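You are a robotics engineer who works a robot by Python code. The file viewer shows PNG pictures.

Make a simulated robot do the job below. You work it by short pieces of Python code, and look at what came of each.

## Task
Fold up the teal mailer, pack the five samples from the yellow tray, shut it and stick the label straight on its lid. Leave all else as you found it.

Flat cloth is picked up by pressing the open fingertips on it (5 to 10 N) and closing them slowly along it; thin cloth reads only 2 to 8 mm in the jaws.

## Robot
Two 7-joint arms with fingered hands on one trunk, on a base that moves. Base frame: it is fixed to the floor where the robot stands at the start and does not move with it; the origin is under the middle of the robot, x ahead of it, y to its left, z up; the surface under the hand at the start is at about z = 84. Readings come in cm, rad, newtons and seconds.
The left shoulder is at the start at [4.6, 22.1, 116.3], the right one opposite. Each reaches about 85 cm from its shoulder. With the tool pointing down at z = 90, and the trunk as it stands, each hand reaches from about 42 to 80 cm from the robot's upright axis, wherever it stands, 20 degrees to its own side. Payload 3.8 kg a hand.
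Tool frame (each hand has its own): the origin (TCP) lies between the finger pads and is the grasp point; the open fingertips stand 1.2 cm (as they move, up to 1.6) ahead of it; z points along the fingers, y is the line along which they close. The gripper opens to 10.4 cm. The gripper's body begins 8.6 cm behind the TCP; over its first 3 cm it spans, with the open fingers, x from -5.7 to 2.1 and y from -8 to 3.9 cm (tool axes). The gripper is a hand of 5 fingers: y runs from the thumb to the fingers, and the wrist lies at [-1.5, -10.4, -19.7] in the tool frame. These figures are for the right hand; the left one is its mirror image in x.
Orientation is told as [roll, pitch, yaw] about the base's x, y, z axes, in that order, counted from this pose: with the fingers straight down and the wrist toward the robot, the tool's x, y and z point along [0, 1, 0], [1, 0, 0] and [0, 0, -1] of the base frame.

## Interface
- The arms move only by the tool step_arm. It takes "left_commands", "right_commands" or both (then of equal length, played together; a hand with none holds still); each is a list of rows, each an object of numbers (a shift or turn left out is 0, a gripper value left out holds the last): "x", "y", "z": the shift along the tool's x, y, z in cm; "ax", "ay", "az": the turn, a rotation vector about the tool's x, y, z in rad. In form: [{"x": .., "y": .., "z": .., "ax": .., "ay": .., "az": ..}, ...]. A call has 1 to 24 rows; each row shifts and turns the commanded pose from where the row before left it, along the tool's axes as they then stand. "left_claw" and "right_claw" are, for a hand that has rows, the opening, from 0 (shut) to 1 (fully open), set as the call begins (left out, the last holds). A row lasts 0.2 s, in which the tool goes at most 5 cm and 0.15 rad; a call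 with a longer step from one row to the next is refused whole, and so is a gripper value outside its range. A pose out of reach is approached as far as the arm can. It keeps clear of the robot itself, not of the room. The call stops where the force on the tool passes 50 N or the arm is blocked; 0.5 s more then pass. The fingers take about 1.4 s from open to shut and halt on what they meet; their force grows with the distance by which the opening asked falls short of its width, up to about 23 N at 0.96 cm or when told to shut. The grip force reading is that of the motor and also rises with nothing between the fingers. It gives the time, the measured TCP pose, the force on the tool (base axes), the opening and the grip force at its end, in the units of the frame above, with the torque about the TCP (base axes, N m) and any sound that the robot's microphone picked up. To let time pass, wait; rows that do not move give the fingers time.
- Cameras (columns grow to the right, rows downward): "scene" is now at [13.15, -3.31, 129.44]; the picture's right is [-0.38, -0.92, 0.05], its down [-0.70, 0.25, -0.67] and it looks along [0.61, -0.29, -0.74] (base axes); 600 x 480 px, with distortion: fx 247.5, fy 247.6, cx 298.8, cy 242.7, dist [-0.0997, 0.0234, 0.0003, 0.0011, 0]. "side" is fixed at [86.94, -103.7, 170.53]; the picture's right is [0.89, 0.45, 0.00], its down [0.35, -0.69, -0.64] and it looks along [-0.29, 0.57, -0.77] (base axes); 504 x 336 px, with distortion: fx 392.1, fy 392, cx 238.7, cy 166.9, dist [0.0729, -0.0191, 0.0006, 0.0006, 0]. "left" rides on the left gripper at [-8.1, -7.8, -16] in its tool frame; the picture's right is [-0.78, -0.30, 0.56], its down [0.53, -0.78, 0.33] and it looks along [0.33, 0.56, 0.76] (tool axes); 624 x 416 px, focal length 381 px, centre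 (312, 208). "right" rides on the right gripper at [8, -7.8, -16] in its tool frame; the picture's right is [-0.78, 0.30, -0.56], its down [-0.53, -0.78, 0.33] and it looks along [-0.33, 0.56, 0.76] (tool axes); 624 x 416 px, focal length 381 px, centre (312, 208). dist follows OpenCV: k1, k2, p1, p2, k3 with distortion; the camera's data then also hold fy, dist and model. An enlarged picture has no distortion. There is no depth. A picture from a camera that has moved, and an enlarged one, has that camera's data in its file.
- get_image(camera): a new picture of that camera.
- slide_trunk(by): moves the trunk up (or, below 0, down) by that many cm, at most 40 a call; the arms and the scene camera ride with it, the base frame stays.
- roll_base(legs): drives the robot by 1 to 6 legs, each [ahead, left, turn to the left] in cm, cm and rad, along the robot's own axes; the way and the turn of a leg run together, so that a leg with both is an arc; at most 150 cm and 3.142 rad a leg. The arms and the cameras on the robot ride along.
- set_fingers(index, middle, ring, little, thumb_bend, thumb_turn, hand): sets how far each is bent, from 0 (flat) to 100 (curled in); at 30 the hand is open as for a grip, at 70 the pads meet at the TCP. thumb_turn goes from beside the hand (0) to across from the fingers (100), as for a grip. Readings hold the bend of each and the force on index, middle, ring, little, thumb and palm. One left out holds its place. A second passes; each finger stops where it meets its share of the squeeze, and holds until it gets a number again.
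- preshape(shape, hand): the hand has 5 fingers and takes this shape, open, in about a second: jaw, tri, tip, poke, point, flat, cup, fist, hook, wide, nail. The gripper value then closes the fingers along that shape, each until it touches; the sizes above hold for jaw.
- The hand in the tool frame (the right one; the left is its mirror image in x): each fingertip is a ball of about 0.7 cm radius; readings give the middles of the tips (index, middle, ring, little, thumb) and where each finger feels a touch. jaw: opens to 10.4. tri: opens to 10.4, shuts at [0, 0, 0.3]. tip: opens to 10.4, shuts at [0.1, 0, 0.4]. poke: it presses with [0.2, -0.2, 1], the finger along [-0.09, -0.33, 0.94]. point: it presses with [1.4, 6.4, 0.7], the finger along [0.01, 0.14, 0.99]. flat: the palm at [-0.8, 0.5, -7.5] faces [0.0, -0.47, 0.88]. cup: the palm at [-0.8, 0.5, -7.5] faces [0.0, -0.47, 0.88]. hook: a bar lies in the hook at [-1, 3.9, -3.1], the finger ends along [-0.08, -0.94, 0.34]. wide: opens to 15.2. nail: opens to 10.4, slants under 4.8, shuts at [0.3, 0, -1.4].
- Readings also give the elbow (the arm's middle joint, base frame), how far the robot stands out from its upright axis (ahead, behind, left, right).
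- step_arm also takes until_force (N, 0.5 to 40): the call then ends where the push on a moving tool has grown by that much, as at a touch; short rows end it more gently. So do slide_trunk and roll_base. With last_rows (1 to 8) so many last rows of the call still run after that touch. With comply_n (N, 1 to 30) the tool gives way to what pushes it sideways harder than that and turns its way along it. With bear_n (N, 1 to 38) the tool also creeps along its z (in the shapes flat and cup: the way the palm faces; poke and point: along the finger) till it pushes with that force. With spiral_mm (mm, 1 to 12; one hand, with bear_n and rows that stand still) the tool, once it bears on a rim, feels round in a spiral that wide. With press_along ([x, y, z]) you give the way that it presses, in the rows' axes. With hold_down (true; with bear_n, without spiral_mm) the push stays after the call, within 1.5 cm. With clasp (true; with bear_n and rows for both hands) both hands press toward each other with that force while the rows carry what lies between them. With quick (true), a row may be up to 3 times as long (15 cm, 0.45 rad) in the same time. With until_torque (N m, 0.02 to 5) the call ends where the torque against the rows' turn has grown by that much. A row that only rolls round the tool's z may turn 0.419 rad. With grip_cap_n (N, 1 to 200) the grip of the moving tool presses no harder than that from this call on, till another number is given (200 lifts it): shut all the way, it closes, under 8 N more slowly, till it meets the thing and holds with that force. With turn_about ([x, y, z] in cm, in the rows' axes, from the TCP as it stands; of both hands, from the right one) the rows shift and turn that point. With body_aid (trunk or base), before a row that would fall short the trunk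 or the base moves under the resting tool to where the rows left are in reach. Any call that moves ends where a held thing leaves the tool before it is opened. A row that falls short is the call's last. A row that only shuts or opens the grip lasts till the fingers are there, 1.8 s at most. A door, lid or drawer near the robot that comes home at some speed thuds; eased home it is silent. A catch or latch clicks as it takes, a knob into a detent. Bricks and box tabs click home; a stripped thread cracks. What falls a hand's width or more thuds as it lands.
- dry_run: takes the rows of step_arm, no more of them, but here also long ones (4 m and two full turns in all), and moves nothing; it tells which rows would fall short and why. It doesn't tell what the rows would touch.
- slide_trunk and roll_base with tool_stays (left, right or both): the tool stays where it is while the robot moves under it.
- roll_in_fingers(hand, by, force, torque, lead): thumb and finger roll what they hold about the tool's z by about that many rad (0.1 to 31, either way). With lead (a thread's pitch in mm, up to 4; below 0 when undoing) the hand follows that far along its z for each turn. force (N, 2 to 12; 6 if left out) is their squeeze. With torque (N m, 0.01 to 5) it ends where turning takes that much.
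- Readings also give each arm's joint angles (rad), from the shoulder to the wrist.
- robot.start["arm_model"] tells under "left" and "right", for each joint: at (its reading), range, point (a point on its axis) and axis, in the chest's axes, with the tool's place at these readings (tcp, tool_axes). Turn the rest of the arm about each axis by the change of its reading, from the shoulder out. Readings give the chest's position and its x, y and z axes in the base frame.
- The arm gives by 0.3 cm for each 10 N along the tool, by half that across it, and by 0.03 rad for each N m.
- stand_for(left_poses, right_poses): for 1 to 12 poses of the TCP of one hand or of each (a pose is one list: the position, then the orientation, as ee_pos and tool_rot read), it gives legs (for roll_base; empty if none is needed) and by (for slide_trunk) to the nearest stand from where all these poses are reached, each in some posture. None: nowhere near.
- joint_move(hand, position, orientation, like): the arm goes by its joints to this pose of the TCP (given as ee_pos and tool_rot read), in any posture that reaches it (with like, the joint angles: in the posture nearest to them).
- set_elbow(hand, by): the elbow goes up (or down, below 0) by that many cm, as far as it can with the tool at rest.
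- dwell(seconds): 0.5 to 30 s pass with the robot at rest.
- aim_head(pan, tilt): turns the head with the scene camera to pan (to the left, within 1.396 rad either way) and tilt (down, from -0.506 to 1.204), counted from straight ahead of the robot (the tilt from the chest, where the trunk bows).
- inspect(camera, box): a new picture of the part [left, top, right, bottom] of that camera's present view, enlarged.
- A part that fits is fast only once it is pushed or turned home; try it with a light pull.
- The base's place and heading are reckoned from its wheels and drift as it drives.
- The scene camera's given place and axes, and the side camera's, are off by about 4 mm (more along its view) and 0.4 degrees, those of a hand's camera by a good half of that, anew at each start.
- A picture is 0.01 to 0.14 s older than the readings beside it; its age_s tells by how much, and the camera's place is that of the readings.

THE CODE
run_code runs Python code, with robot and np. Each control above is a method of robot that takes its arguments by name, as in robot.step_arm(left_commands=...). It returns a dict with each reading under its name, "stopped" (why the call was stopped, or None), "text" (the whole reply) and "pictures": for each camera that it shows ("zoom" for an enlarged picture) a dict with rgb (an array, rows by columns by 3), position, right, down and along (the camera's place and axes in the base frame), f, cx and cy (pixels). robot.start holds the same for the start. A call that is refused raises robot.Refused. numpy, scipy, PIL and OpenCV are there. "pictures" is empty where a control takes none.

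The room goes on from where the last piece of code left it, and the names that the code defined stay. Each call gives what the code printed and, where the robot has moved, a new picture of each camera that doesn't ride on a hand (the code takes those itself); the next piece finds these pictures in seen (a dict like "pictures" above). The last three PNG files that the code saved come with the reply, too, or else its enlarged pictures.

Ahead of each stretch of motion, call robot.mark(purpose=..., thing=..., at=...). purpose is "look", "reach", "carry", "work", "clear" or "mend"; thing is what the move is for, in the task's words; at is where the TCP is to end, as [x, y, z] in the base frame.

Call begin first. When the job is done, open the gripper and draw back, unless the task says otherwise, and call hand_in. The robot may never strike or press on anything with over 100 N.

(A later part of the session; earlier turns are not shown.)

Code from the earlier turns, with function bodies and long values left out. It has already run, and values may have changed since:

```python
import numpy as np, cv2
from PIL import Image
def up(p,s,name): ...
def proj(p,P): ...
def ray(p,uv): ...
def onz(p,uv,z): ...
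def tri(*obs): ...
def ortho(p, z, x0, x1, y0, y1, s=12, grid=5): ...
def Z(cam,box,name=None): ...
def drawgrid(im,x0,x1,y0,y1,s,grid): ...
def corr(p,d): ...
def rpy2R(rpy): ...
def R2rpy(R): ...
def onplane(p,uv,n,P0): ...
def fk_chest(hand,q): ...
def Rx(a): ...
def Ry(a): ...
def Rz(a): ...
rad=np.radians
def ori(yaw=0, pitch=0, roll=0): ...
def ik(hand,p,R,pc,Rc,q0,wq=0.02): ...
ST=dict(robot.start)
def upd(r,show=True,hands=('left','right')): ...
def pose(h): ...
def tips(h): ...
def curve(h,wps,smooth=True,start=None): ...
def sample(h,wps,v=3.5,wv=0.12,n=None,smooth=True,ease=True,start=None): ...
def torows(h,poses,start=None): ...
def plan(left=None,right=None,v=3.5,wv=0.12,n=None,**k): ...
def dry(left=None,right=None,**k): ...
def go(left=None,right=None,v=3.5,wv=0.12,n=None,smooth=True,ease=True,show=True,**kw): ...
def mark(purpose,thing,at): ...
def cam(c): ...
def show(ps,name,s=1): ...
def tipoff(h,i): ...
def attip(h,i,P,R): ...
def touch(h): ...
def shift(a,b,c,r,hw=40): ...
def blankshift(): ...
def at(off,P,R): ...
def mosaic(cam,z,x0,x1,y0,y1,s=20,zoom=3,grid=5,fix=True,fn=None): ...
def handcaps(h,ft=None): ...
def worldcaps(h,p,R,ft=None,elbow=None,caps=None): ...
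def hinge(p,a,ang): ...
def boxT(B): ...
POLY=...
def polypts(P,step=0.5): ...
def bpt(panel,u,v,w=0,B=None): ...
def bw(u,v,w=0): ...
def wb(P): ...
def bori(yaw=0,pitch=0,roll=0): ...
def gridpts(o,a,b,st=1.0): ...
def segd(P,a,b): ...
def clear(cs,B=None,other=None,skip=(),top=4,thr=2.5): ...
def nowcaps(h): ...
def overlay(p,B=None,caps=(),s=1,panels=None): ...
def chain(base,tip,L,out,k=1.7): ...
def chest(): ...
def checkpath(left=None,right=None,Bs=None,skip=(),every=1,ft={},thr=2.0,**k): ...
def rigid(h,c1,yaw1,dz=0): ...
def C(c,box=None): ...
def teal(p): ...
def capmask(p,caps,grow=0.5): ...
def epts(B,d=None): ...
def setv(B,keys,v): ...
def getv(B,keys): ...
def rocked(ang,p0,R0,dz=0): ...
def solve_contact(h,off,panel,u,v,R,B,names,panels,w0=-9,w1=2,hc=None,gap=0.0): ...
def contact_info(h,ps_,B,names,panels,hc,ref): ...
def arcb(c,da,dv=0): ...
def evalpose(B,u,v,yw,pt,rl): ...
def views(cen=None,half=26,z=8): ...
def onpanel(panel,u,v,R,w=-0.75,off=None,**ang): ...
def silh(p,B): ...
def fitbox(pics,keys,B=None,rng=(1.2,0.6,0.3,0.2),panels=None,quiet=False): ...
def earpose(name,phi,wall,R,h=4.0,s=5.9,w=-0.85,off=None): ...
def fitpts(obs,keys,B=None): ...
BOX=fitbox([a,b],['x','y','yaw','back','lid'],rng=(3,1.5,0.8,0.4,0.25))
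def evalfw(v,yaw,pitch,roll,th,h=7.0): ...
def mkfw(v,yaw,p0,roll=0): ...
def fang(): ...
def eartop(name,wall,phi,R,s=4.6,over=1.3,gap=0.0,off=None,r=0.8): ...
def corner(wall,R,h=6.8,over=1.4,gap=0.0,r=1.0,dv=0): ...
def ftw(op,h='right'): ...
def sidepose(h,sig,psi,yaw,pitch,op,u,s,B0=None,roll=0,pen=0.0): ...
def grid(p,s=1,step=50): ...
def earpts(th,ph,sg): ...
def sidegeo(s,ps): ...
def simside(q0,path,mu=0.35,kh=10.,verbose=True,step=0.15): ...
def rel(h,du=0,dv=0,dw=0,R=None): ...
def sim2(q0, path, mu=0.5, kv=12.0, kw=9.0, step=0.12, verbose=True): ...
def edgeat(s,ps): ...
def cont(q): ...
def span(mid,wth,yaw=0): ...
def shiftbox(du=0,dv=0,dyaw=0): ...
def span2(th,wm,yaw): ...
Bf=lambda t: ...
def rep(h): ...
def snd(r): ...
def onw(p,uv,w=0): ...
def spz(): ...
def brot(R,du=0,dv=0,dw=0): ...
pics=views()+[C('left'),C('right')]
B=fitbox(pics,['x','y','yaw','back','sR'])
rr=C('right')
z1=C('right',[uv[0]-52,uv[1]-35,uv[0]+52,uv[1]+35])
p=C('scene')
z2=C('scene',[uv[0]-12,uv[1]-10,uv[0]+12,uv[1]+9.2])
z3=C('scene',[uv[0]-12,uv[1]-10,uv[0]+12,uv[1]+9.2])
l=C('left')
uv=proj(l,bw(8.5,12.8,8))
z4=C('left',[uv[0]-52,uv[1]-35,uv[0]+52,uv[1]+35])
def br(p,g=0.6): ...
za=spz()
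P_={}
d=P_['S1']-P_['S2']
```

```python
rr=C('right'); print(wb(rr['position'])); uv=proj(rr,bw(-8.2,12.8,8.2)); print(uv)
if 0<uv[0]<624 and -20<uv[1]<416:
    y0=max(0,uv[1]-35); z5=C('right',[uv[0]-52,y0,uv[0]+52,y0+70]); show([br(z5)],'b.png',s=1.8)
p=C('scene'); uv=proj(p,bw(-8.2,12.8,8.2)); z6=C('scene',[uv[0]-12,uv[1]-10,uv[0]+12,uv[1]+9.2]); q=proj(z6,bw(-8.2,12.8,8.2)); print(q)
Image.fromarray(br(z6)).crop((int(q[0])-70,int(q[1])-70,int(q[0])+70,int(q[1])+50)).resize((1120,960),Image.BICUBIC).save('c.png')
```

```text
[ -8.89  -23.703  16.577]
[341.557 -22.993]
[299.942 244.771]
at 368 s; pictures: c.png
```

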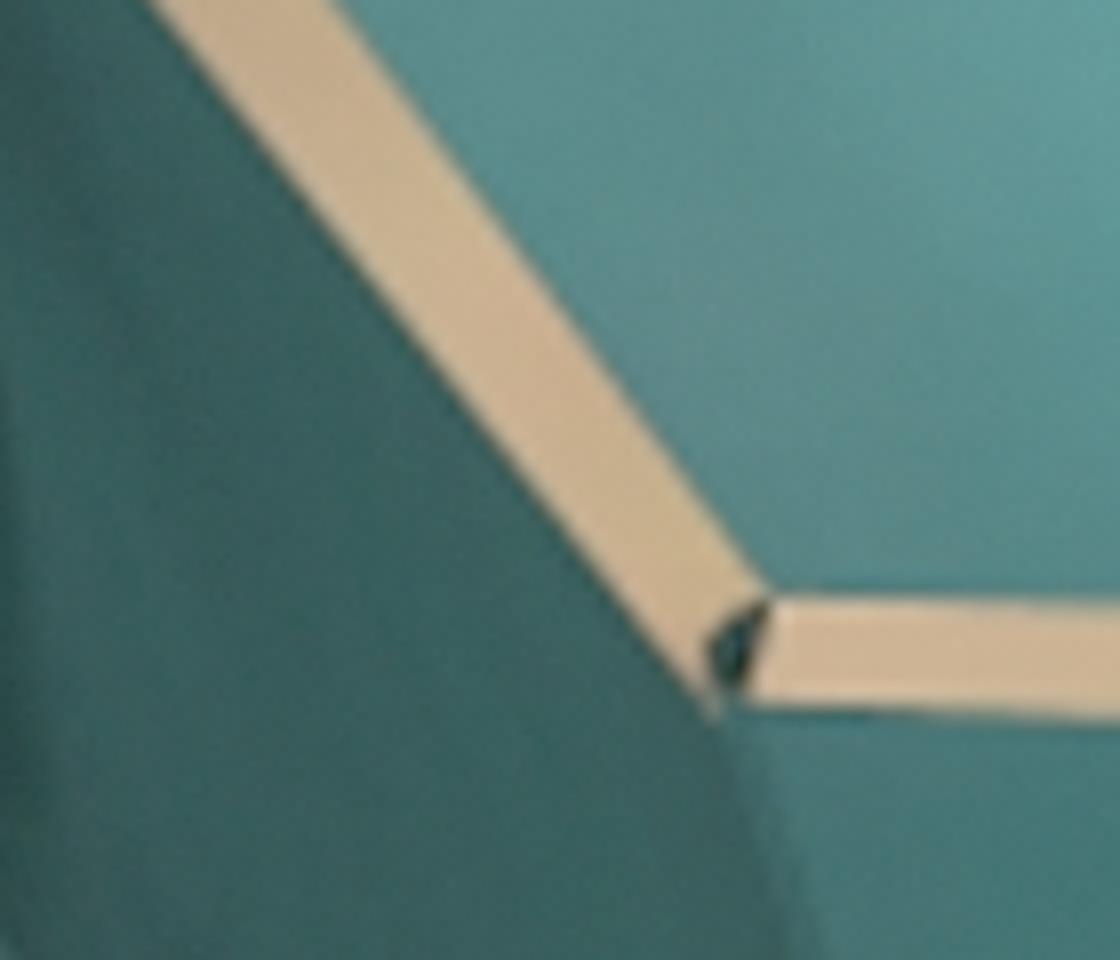

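```python
p=C('scene'); uv=proj(p,bw(8,-12,5.5)); z7=C('scene',[uv[0]-12,uv[1]-10,uv[0]+12,uv[1]+9.2])
im=br(z7,0.5); Image.fromarray(im).resize((1200,960),Image.BICUBIC).save('c.png')
uv=proj(p,bw(0,-12,0.5)); z8=C('scene',[uv[0]-12,uv[1]-10,uv[0]+12,uv[1]+9.2])
Image.fromarray(br(z8,0.5)).resize((1200,960),Image.BICUBIC).save('b.png')
print(wb(p['position']))
```

```text
[-39.169  -1.627  50.043]
at 368 s; pictures: c.png, b.png
```

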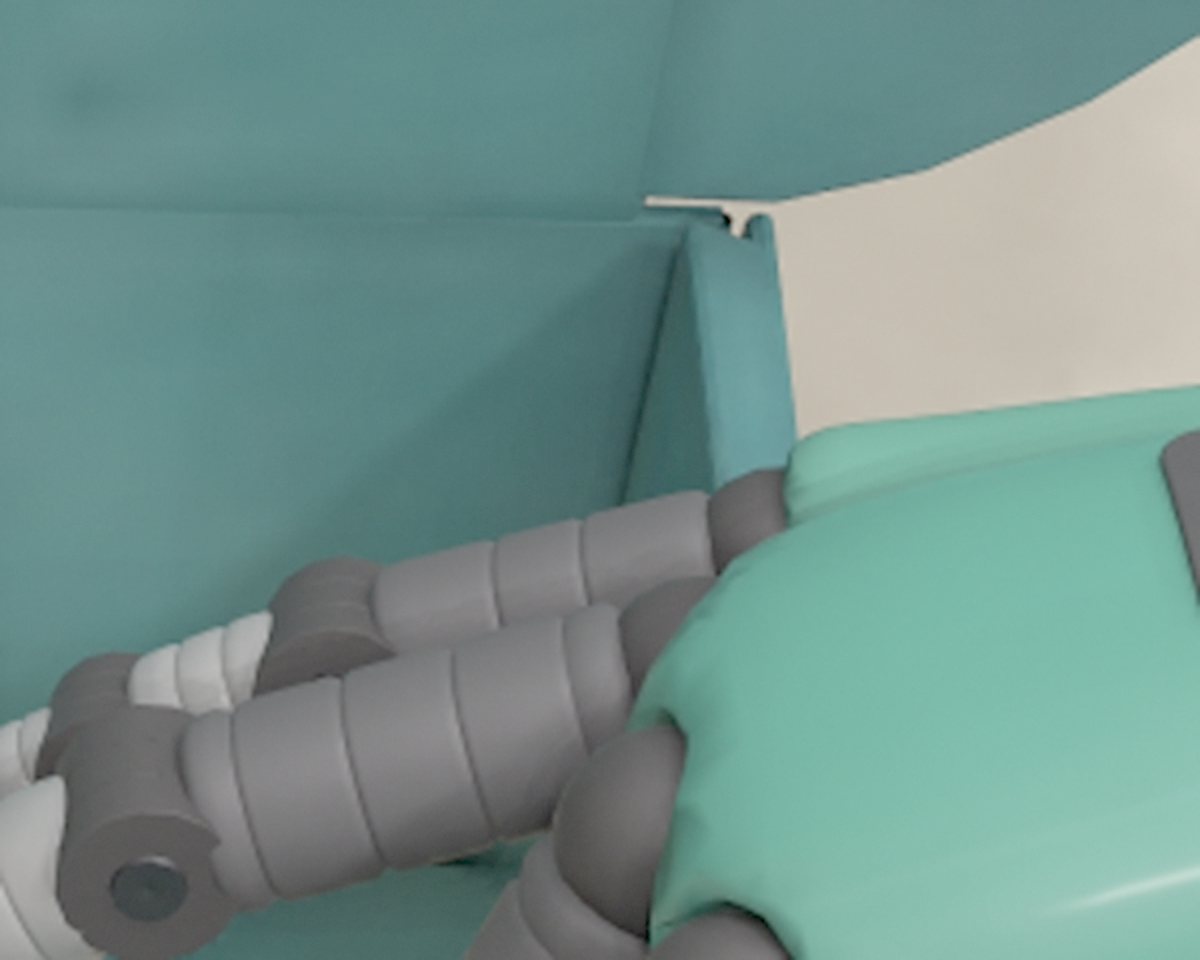

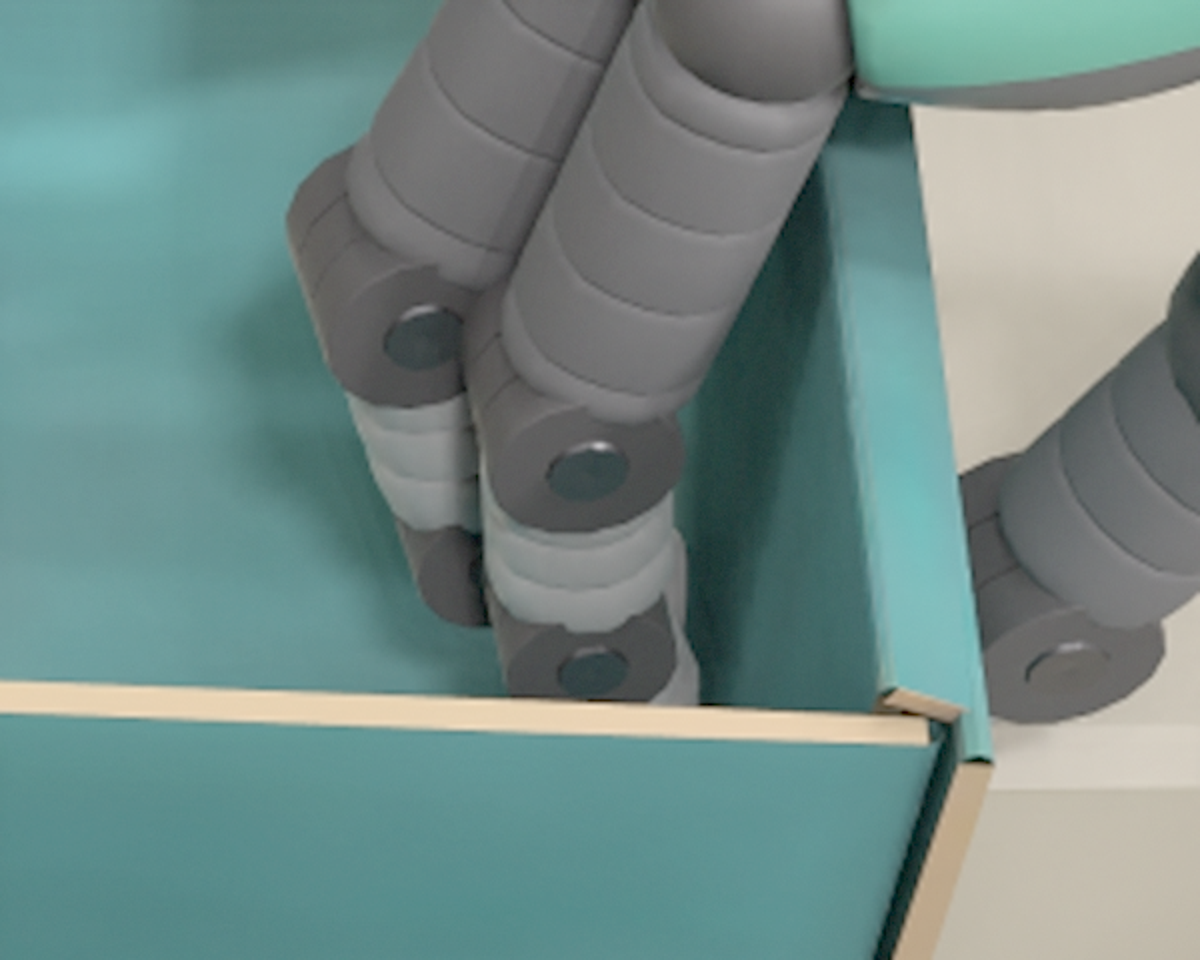

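```python
def onu(p,uv,u):
    d=ray(p,np.array(uv,float)); a=wb(p['position']); dd=d@Rz(BOX['yaw']); return a+dd*(u-a[0])/dd[0]
a=onu(z7,np.array((684,238))/2-.25,8.2); b=onu(z7,np.array((624,503))/2-.25,8.0); print(a,b,np.degrees(np.arctan2(b[1]-a[1],a[2]-b[2])))
# outer wall front edge
p=C('scene'); uv=proj(p,bw(-8.5,-12.8,4)); z9=C('scene',[uv[0]-12,uv[1]-10,uv[0]+12,uv[1]+9.2])
Image.fromarray(br(z9,0.6)).resize((1200,960),Image.BICUBIC).save('c.png')
```

```text
[  8.2   -12.28    8.385] [  8.    -12.232   5.38 ] 0.910186728351964
at 368 s; pictures: c.png
```

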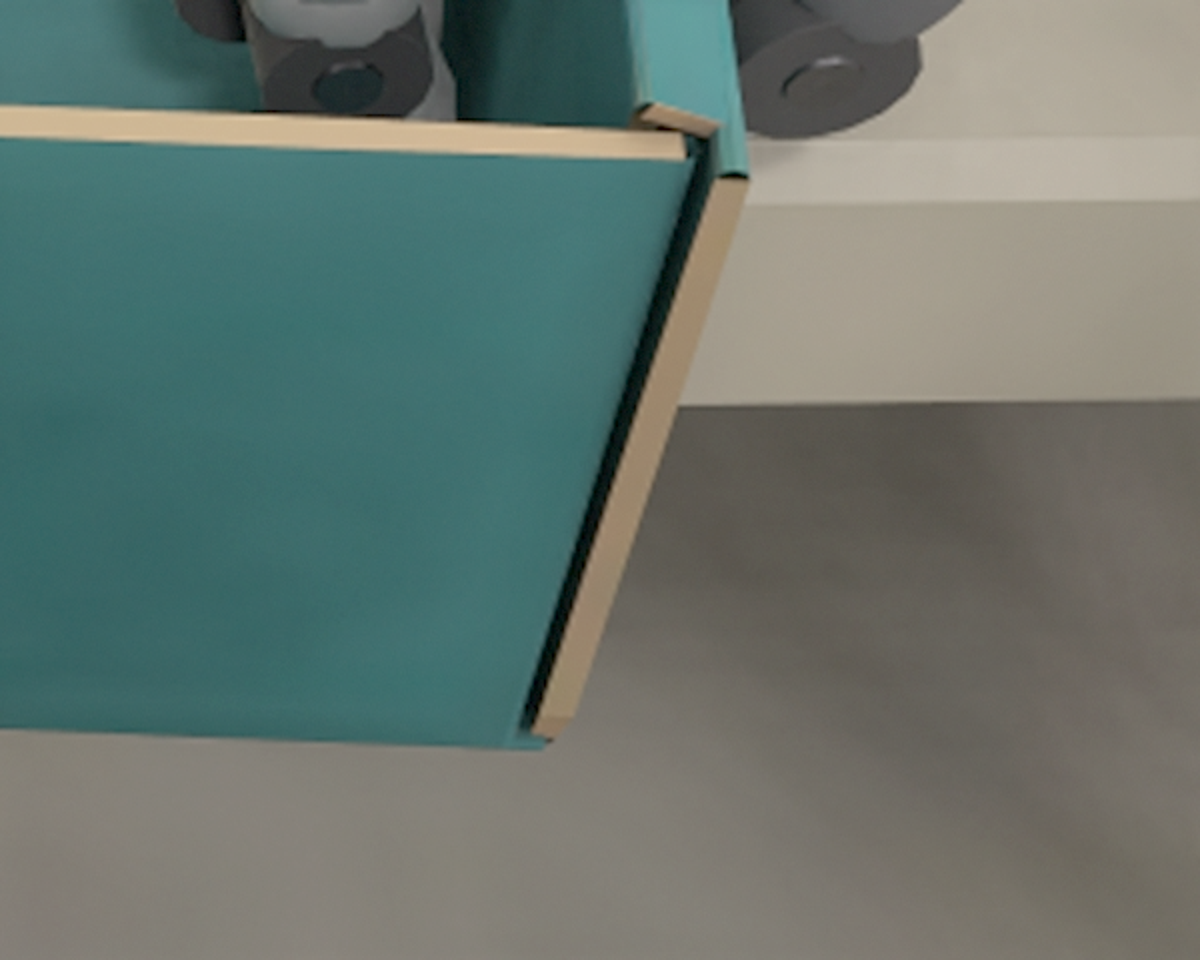

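```python
a=onu(z9,np.array((748,181))/2-.25,-8.5); b=onu(z9,np.array((574,716))/2-.25,-8.5); print(a,b,np.degrees(np.arctan2(b[1]-a[1],a[2]-b[2])))
a=onu(z9,np.array((694,162))/2-.25,-8.3); b=onu(z9,np.array((521,725))/2-.25,-8.46); print(a,b,np.degrees(np.arctan2(b[1]-a[1],a[2]-b[2])))
a=onu(z9,np.array((633,120))/2-.25,-8.1); print(a)
a=onu(z7,np.array((772,222))/2-.25,8.55); print(a); print(onu(z7,np.array((732,220))/2-.25,8.7))
```

```text
[ -8.5   -13.125   8.168] [ -8.5   -13.232   0.573] -0.8105132856229115
[ -8.3   -12.759   8.105] [ -8.46  -12.842   0.329] -0.6140777988360716
[ -8.1   -12.285   8.327]
[  8.55  -13.095   8.296]
[  8.7   -12.777   8.172]
at 368 s; pictures: none, as the robot has not moved
```

```python
l=C('left'); uv=(proj(l,bw(8.5,12.6,8))+proj(l,bw(8.4,12.6,0)))/2; z4=C('left',[uv[0]-105,uv[1]-70,uv[0]+105,uv[1]+70])
print(wb(l['position']))
im=br(z4,0.7); Image.fromarray(im).resize((1560,1040),Image.BICUBIC).save('c.png')
```

```text
[-6.646  8.39  21.781]
at 368 s; pictures: c.png
```

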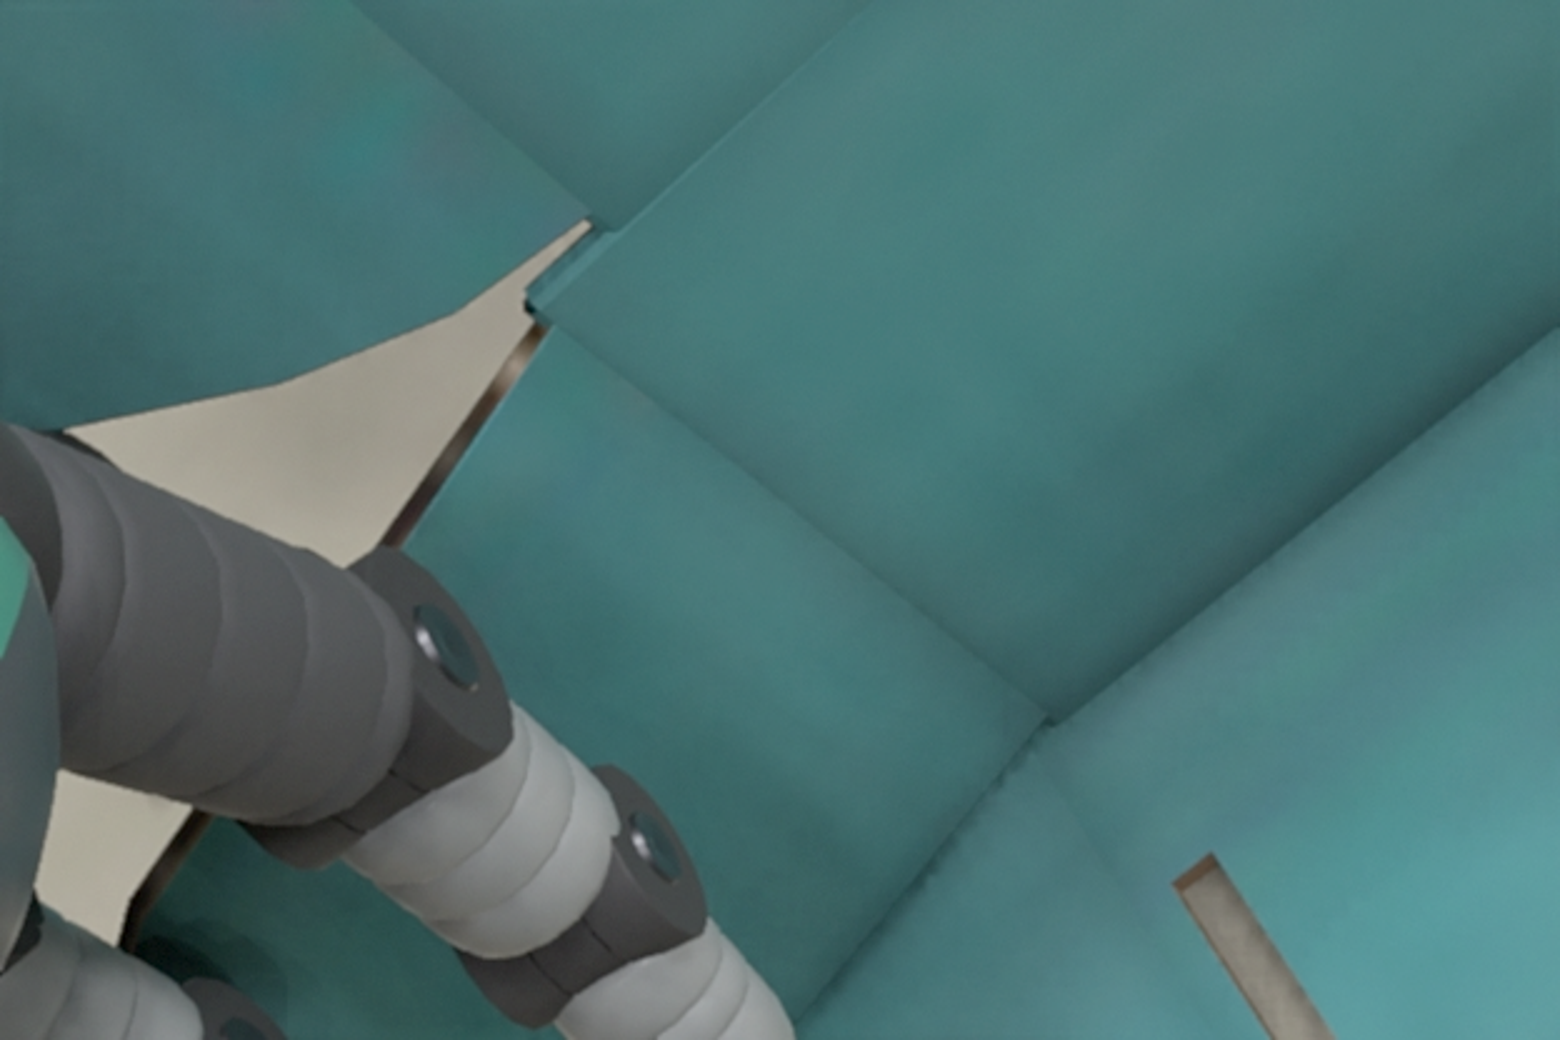

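```python
def rb(p,uv): return wb(p['position']), ray(p,np.array(uv,float))@Rz(BOX['yaw'])
S=lambda x:(np.array(x)+.5)/2.5-.5
a=onw(z4,S((1055,725)),-0.03); b=onw(z4,S((1560,327)),-0.03); print(a,b)
t_=0.26; uh=a[0]+t_/2; wh=-0.03-t_/2
from scipy.optimize import brentq
for H in(8.2,8.3):
  for uv in[(543,310),(865,5)]:
    o,d=rb(z4,S(uv)); f=lambda s:np.hypot((o+s*d)[0]+t_/2-uh,(o+s*d)[2]-wh)-H
    s=brentq(f,5,26); X=o+s*d; print(H,X,np.degrees(np.arctan2(X[2]-wh,X[0]+t_/2-uh)))
# ear plane
e0=onw(z4,S((1044,713)),0.1); e1=onw(z4,S((800,1022)),0.1); print(e0,e1)
for wall in(88,90,91):
    up=np.array([np.cos(rad(wall)),0,np.sin(rad(wall))]); dr=e1-e0; n=np.cross(up,dr); n/=np.linalg.norm(n); ds=np.cross(n,up); ds*=np.sign(ds@dr)
    out=[]
    for uv in[(551,325),(403,543),(145,912)]:
        o,d=rb(z4,S(uv)); X=o+d*((e0-o)@n)/(d@n); out.append(((X-e0)@ds,(X-e0)@up))
    print(wall,np.round(out,2).tolist())
```

```text
[ 8.314 12.452 -0.03 ] [ 8.292  6.797 -0.03 ]
8.2 [ 8.358 12.446  8.04 ] 89.68644243553236
8.2 [8.452 9.377 8.039] 89.03452733618569
8.3 [ 8.249 12.417  8.14 ] 90.4430393846056
8.3 [8.341 9.369 8.14 ] 89.81308535881197
[ 8.408 12.454  0.1  ] [ 7.369 16.014  0.1  ]
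88 [[0.12, 7.53], [2.06, 7.39], [5.51, 7.22]]
90 [[0.05, 7.75], [1.96, 7.63], [5.36, 7.49]]
91 [[0.02, 7.87], [1.91, 7.76], [5.28, 7.63]]
at 368 s; pictures: none, as the robot has not moved
```

```python
def lean():
    p=C('scene'); uv=proj(p,bw(8,-12,5.5)); z=C('scene',[uv[0]-12,uv[1]-10,uv[0]+12,uv[1]+9.2]); g=cv2.GaussianBlur(z['rgb'].astype(float)[...,1],(0,0),0.8)
    pts=[]
    for w in np.arange(7.8,0.5,-0.15):
        u=8.2-0.04*(8.3-w); q=proj(z,bw(u,-12.2,w)); y=int(round(q[1])); x=int(round(q[0]))
        if not 0<y<478: continue
        px=z['rgb'][y,x-22:x+22].astype(float)
        if (px[:,1]-px[:,0]).min()<8: break
        row=g[y,x-22:x+22]; j=row.argmin()
        if 0<j<43: j=j+0.5*(row[j-1]-row[j+1])/(row[j-1]-2*row[j]+row[j+1]+1e-9); pts.append(onu(z,(x-22+j,y),u))
    pts=np.array(pts)
    if len(pts)>5:
        c=np.polyfit(pts[:,2],pts[:,1],1); print('lean',np.degrees(-c[0]).round(2),'n',len(pts),'w',pts[[0,-1],2].round(1),'res',np.std(np.polyval(c,pts[:,2])-pts[:,1]).round(3))
    return z
lean()
p,R=pose('right'); b=wb(p)
t1=(bw(b[0]+0.4,b[1],1.3),bori(90,-2,3))
r=go(right=[t1],n=5); rep('right'); snd(r); lean(); za=spz()
p,R=pose('right'); b=wb(p)
t2=(bw(b[0],b[1],b[2]+0.55),bori(90,15,3))
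r=go(right=[t2],n=6); rep('right'); snd(r); lean(); zb=spz()
print(ST['right_fingertips'])
show([br(za),br(zb)],'c.png',s=1.2)
```

```text
lean 0.23 n 17 w [7.8 5.4] res 0.004
t 369.8 stopped: None {'left_touch': [None, [0.64, 6.21, -2.11], None, None, [-0.78, -6.12, -1.52]], 'right_touch': [[0.62, 0.0, 0.29], [-0.89, -0.05, 0.02], None, None, [-0.15, -0.94, 0.34]], "right joints allow a turn about the tool's z of": [2.443, -2.269]}
  right [25.76, -25.56, 85.96] [ 2.9  2.1 82.3] F [0.1, 0.1, 3.2] w 0.51 ff [6.0, 6.9, 0.0, 0.0, 12.1, 0.0] elb [ -2. -51. 106.]
  off target right [-0.23  0.25  0.31]
right tcp [ -2.94 -12.19   1.61] touch [[-3.58, -12.2, 1.35], [-2.06, -12.25, 1.55], None, None, [-2.82, -13.14, 1.3]] F [0.1, 0.1, 3.2] [6.0, 6.9, 0.0, 0.0, 12.1, 0.0]
SOUND []
lean 3.85 n 25 w [7.8 1.2] res 0.163
t 371.8 stopped: None {'left_touch': [None, [0.66, 6.18, -2.13], None, None, [-0.74, -6.07, -1.59]], 'right_touch': [[0.56, 0.08, 0.11], [-0.78, 0.17, 0.04], None, None, [-0.05, -1.06, 0.51]], "right joints allow a turn about the tool's z of": [3.665, -2.094]}
  right [25.9, -25.73, 86.2] [  3.  -14.7  81.6] F [-1.2, -0.8, -0.1] w 0.6 ff [5.3, 8.3, 0.0, 0.0, 14.6, 0.0] elb [ -5. -52. 105.]
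  off target right [ 0.14 -0.17 -0.31]
right tcp [ -2.78 -12.34   1.85] touch [[-3.35, -12.23, 1.79], [-2.0, -12.17, 1.81], None, None, [-2.77, -13.24, 1.09]] F [-1.2, -0.8, -0.1] [5.3, 8.3, 0.0, 0.0, 14.6, 0.0]
SOUND []
lean 0.51 n 17 w [7.8 5.4] res 0.004
[[0.56, 0.52, 0.2], [-0.81, 0.61, 0.08], [-3.21, 9.23, -1.88], [-5.38, 7.48, -3.56], [-0.08, -1.48, 0.43]]
at 372 s; pictures: scene, side, c.png
```

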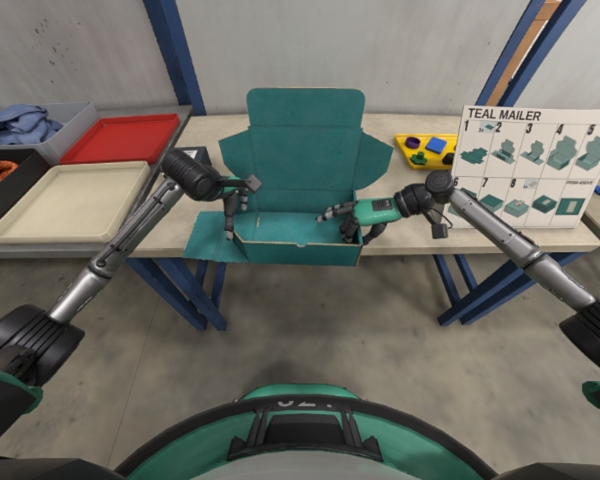

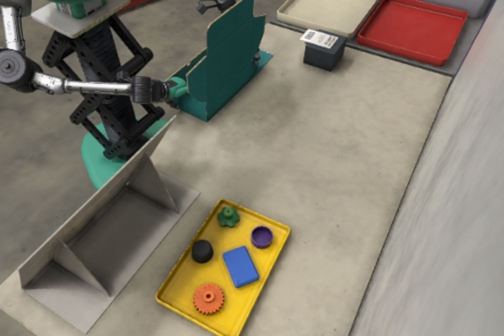

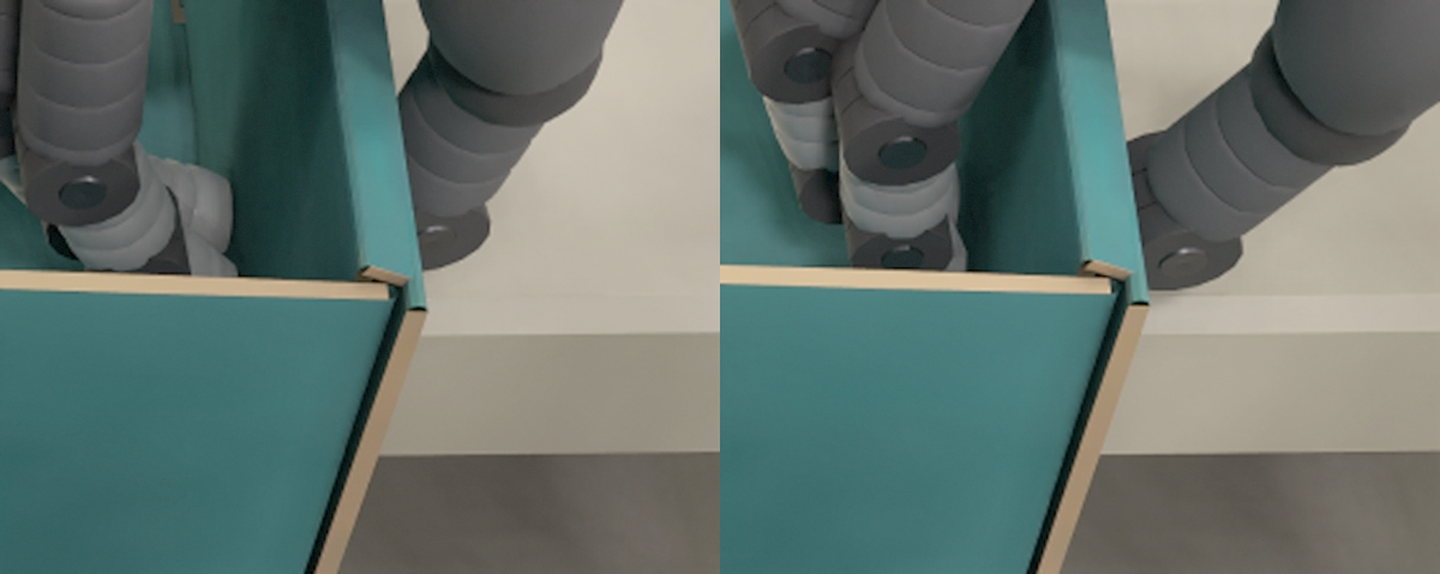

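```python
Image.fromarray(br(za,0.6)).crop((100,0,220,140)).resize((840,980),Image.BICUBIC).save('c.png')
for uv in[(143,10),(156,10),(150,20),(160,60),(164,130)]: print(uv,onw(za,uv,-0.03).round(2),onw(za,uv,0.3).round(2))
```

```text
(143, 10) [  3.3  -12.16  -0.03] [  3.02 -12.09   0.3 ]
(156, 10) [  3.31 -12.4   -0.03] [  3.03 -12.33   0.3 ]
(150, 20) [  3.06 -12.27  -0.03] [  2.78 -12.2    0.3 ]
(160, 60) [  2.1  -12.39  -0.03] [  1.83 -12.32   0.3 ]
(164, 130) [  0.45 -12.36  -0.03] [  0.19 -12.29   0.3 ]
at 372 s; pictures: c.png
```

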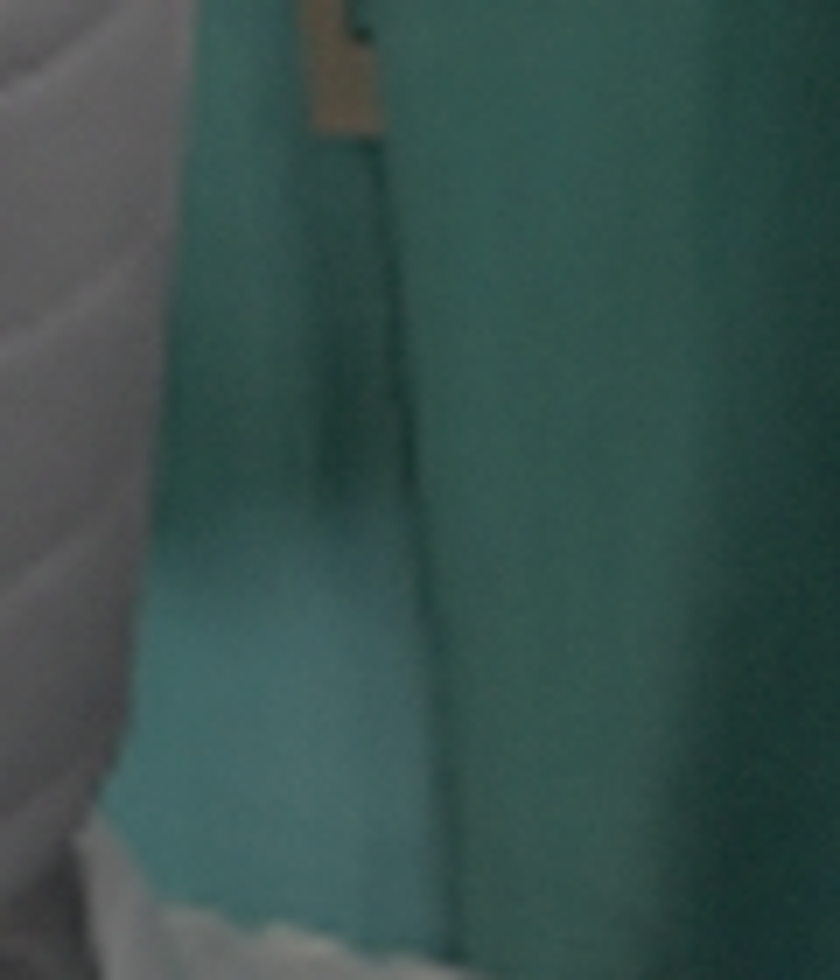

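```python
p,R=pose('right'); b=wb(p)
t1=(bw(b[0],b[1],2.1),bori(90,6,16))
r=go(right=[t1],n=5,grip_cap_n=7); rep('right'); snd(r)
p,R=pose('right'); dn=(R.T@np.array([0,0,-1.])).round(3).tolist()
r=upd(robot.step_arm(right_commands=[{}]*9,bear_n=38,press_along=dn),hands=('right',)); rep('right'); snd(r); zb=spz()
p=C('scene'); uv=proj(p,bw(4,-12,1)); z2=C('scene',[uv[0]-12,uv[1]-10,uv[0]+12,uv[1]+9.2])
show([br(zb),br(z2)],'c.png',s=1.2)
```

```text
t 373.3 stopped: None {'left_touch': [None, [0.69, 6.19, -2.13], None, None, [-0.68, -6.01, -1.8]], 'right_touch': [[0.56, -0.01, 0.14], [-0.66, -0.05, -0.07], None, None, [-0.14, -0.98, 0.5]], "right joints allow a turn about the tool's z of": [4.014, -1.222]}
  right [25.91, -25.77, 86.65] [15.4 -5.8 81.1] F [1.3, -0.4, -0.5] w 0.74 ff [2.5, 2.8, 0.0, 0.0, 5.3, 2.7] elb [ -0. -50. 106.]
right tcp [ -2.77 -12.38   2.3 ] touch [[-3.34, -12.38, 2.31], [-2.11, -12.43, 2.19], None, None, [-2.79, -13.3, 1.68]] F [1.3, -0.4, -0.5] [2.5, 2.8, 0.0, 0.0, 5.3, 2.7]
SOUND []
t 375.3 stopped: None {'left_mean force': [0.58, 0.25, 0.28], 'left_touch': [None, [0.67, 6.3, -1.94], None, None, [-0.71, -6.11, -1.53]], 'right_mean force': [-2.9, -1.63, 23.37], 'right_touch': [[0.53, -0.24, 0.07], [-0.92, -0.24, -0.2], None, None, [-0.15, -1.8, 0.91]], "right joints allow a turn about the tool's z of": [4.014, -1.047], 'heard': 'click, click'}
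  right [26.28, -25.53, 85.45] [12.3 -6.2 81.7] F [-4.9, -0.9, 37.2] w 0.61 ff [2.7, 2.9, 0.0, 0.0, 17.2, 21.0] elb [ -1. -49. 106.]
right tcp [ -2.43 -12.09   1.1 ] touch [[-2.97, -12.33, 1.12], [-1.49, -12.35, 1.07], None, None, [-2.5, -13.78, -0.01]] F [-4.9, -0.9, 37.2] [2.7, 2.9, 0.0, 0.0, 17.2, 21.0]
SOUND ['heard: click, click']
at 375 s; pictures: scene, side, c.png
```

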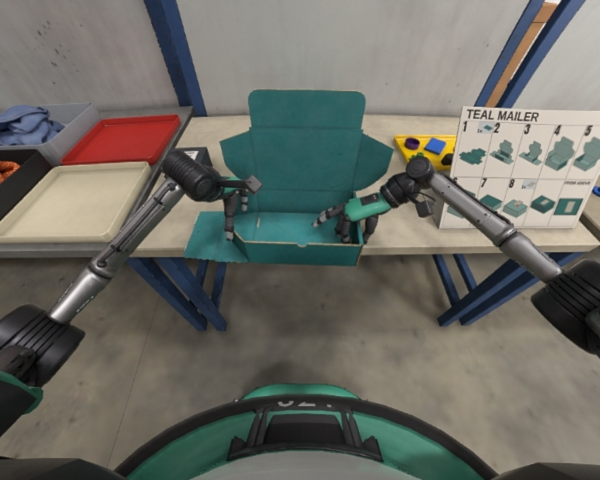

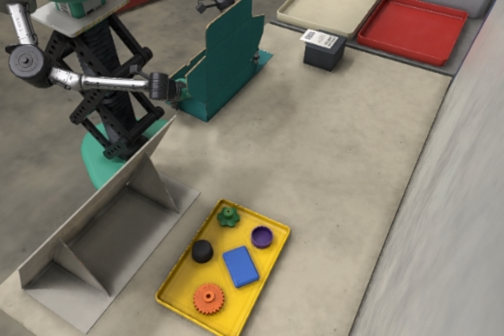

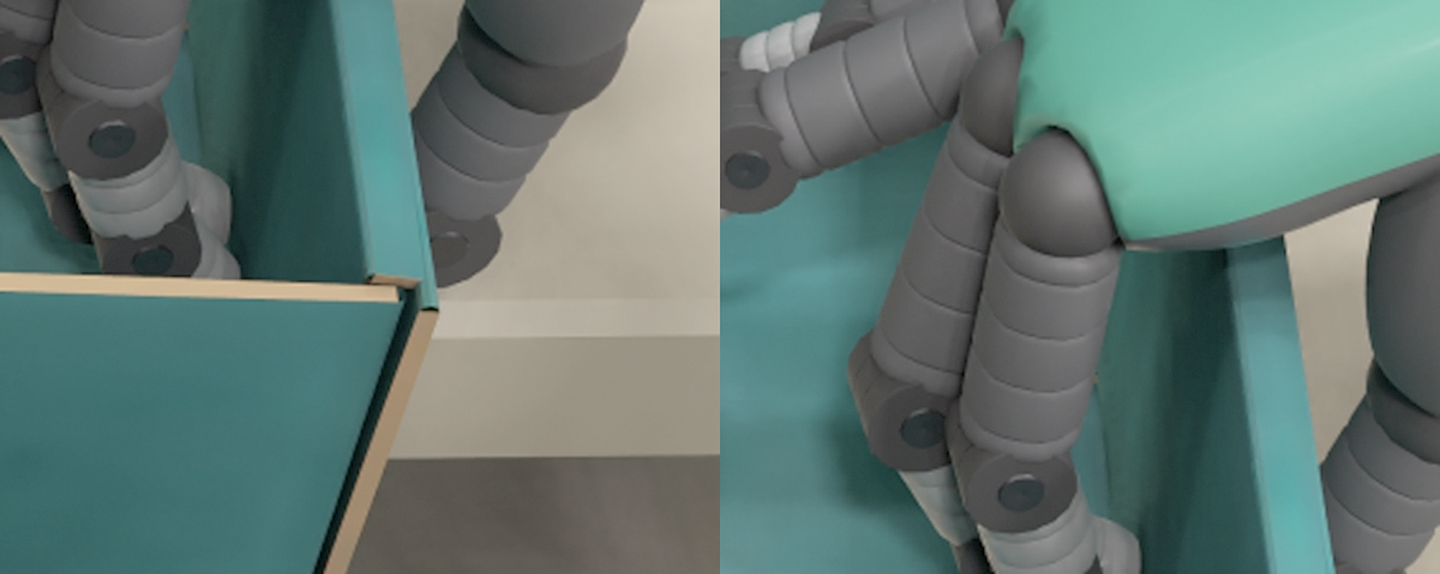

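```python
BOX.update(pR=90,iR=90,sR=90,back=90,lid=-2.5,front=91)
pR_,RR_=pose('right'); pL_,RL_=pose('left')
piv=pR_.copy()
def rotabout(p,R,piv,deg,dp=(0,0,0)): M=Rz(rad(deg)); return (piv+M@(p-piv)+np.array(dp,float),M@R)
N=7; ss=[0.5-0.5*np.cos(np.pi*(i+1)/N) for i in range(N)]
PR=[(pR_+[0,0,d],RR_) for d in(1.0,2.1,2.85)]+[rotabout(pR_,RR_,piv,5.5*s,(0,0,2.85)) for s in ss]
PL=[(pL_,RL_)]*3+[rotabout(pL_,RL_,piv,5.5*s) for s in ss]
mark('carry','teal mailer: swing left panel over the table edge',PL[-1][0])
r=upd(robot.step_arm(right_commands=torows('right',PR),left_commands=torows('left',PL))); rep('right'); rep('left')
pics=views()+[C('left'),C('right')]
B0=dict(BOX); B0['c']=piv*[1,1,0]+Rz(rad(5))@((BOX['c']-piv)*[1,1,0])+[0,0,BOX['c'][2]]; B0['yaw']=BOX['yaw']+rad(5)
B=fitbox(pics,['x','y','yaw','lid'],B=B0)
show([overlay(pics[0],B,s=1.2),overlay(pics[1],B,s=1.2)],'c.png'); show(pics[2:],'b.png')
```

```text
t 377.8 stopped: None {'left_touch': [None, [0.74, 6.3, -1.98], None, None, [-0.69, -5.92, -1.9]], 'right_touch': [[0.6, -0.54, -0.1], [-0.84, -0.46, -0.44], None, None, [-0.08, -1.45, 0.43]], "left joints allow a turn about the tool's z of": [3.665, -0.873], "right joints allow a turn about the tool's z of": [4.189, -1.047]}
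  left [30.96, 2.26, 90.07] [-0.1  1.9 -6.9] F [0.0, 0.5, 1.4] w 8.74 ff [0.0, 0.8, 0.1, 0.1, 1.1, 0.0] elb [ -1.  27. 100.]
  right [26.13, -25.7, 86.3] [15.8 -6.2 86.5] F [-0.5, -1.6, -0.4] w 0.79 ff [1.7, 1.7, 0.0, 0.0, 4.8, 2.0] elb [  1. -48. 106.]
right tcp [ -2.56 -12.28   1.95] touch [[-3.07, -12.88, 2.15], [-1.6, -12.69, 2.09], None, None, [-2.5, -13.67, 1.36]] F [-0.5, -1.6, -0.4] [1.7, 1.7, 0.0, 0.0, 4.8, 2.0]
left tcp [-1.37 16.07  5.72] touch [None, [4.99, 16.86, 7.48], None, None, [-7.21, 15.33, 7.82]] F [0.0, 0.5, 1.4] [0.0, 0.8, 0.1, 0.1, 1.1, 0.0]
{'x': 29.41, 'y': -14.13, 'yaw': -1.16, 'lid': -3.85} n 420 med 0.083
at 378 s; pictures: scene, side, c.png, b.png
```

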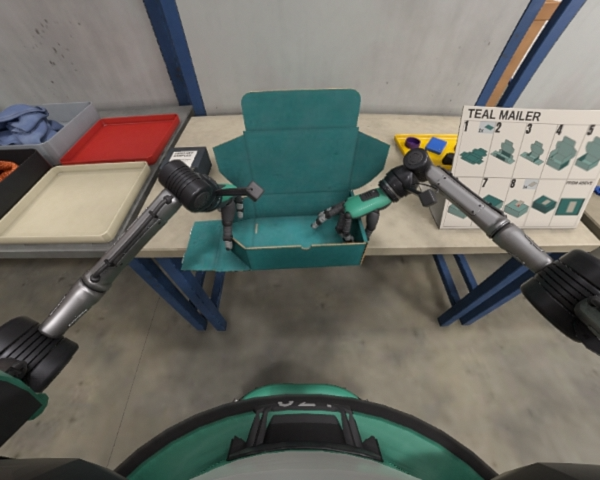

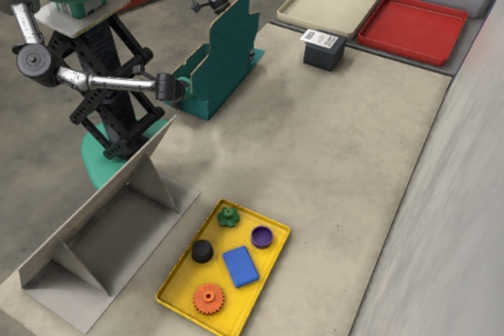

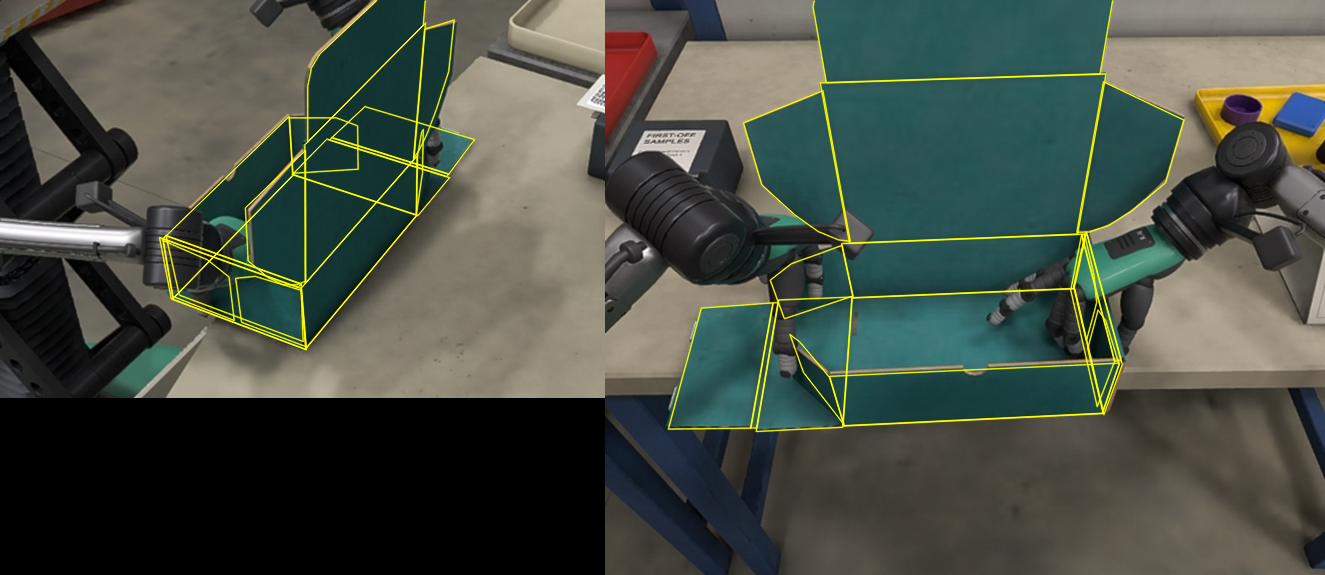

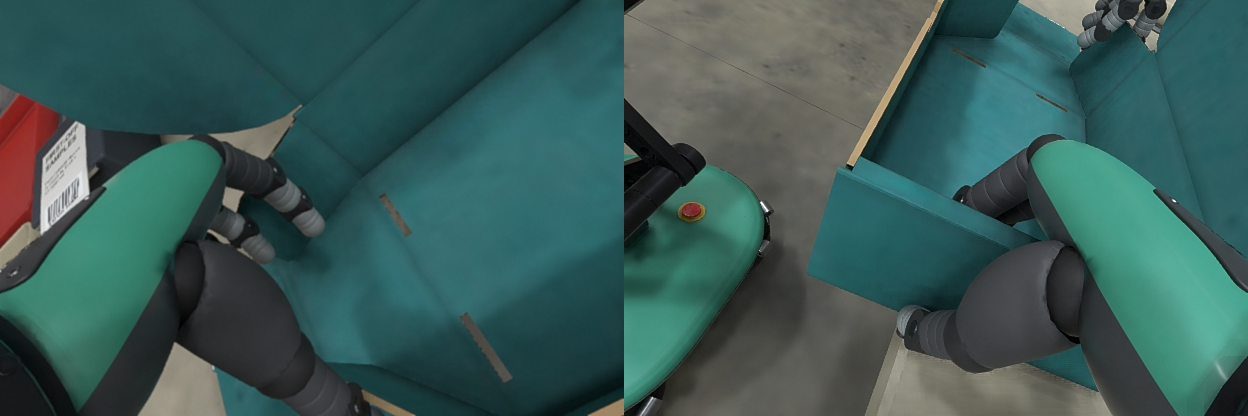

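```python
BOX.update({k:B[k] for k in('c','yaw','lid')})
t=(bw(-0.2,-12.4,2.1),bori(90,-4,0))
print(clear(worldcaps('right',*t,caps=handcaps('right',ftw(9.8))),BOX,thr=1.0,top=8))
mark('work','teal mailer: hold it down',t[0]-[0,0,0.7])
r=go(right=[t],n=6,right_claw=0.68,grip_cap_n=200); rep('right')
p,R=pose('right'); dn=(R.T@np.array([0,0,-1.])).round(3).tolist()
r=upd(robot.step_arm(right_commands=[{}]*6,bear_n=18,press_along=dn,hold_down=True),hands=('right',)); rep('right')
pics=views()+[C('left'),C('right')]
B=fitbox(pics,['x','y','yaw','lid'])
show([overlay(pics[0],B,s=1.2),overlay(pics[1],B,s=1.2)],'c.png'); show(pics[2:],'b.png')
```

```text
[(0.6, 'f1c', 'base'), (0.8, 'f1c', 'table')]
t 379.5 stopped: None {'left_touch': [None, [0.7, 6.2, -2.08], None, None, [-0.8, -6.1, -1.45]], "right joints allow a turn about the tool's z of": [2.618, -2.094]}
  right [28.89, -26.42, 86.55] [ 0.4  3.7 89.3] F [0.3, -0.8, 0.1] w 10.46 ff [0.1, 0.1, 0.1, 0.0, 0.1, 0.0] elb [  0. -50. 107.]
right tcp [ -0.27 -12.29   2.2 ] touch [[-0.87, -12.83, 2.34], [0.57, -12.72, 2.66], None, None, [-0.19, -13.77, 1.86]] F [0.3, -0.8, 0.1] [0.1, 0.1, 0.1, 0.0, 0.1, 0.0]
t 380.9 stopped: None {'left_mean force': [0.59, 0.42, -0.01], 'left_touch': [None, [0.68, 6.18, -2.0], None, None, [-0.67, -6.09, -1.43]], 'right_mean force': [-0.57, -1.81, 8.97], 'right_still pressing with': 18, 'right_touch': [None, [-0.92, 6.05, 1.07], None, None, None], "right joints allow a turn about the tool's z of": [2.618, -1.92]}
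  right [28.98, -26.22, 85.51] [-0.3  1.9 89.2] F [-1.8, -4.1, 15.5] w 10.34 ff [0.0, 15.9, 0.0, 0.0, 0.0, 0.1] elb [  0. -50. 106.]
right tcp [ -0.19 -12.09   1.16] touch [None, [0.7, -6.08, -0.1], None, None, None] F [-1.8, -4.1, 15.5] [0.0, 15.9, 0.0, 0.0, 0.0, 0.1]
{'x': 29.6, 'y': -14.58, 'yaw': -0.18, 'lid': -2.14} n 456 med 0.099
at 381 s; pictures: scene, side, c.png, b.png
```

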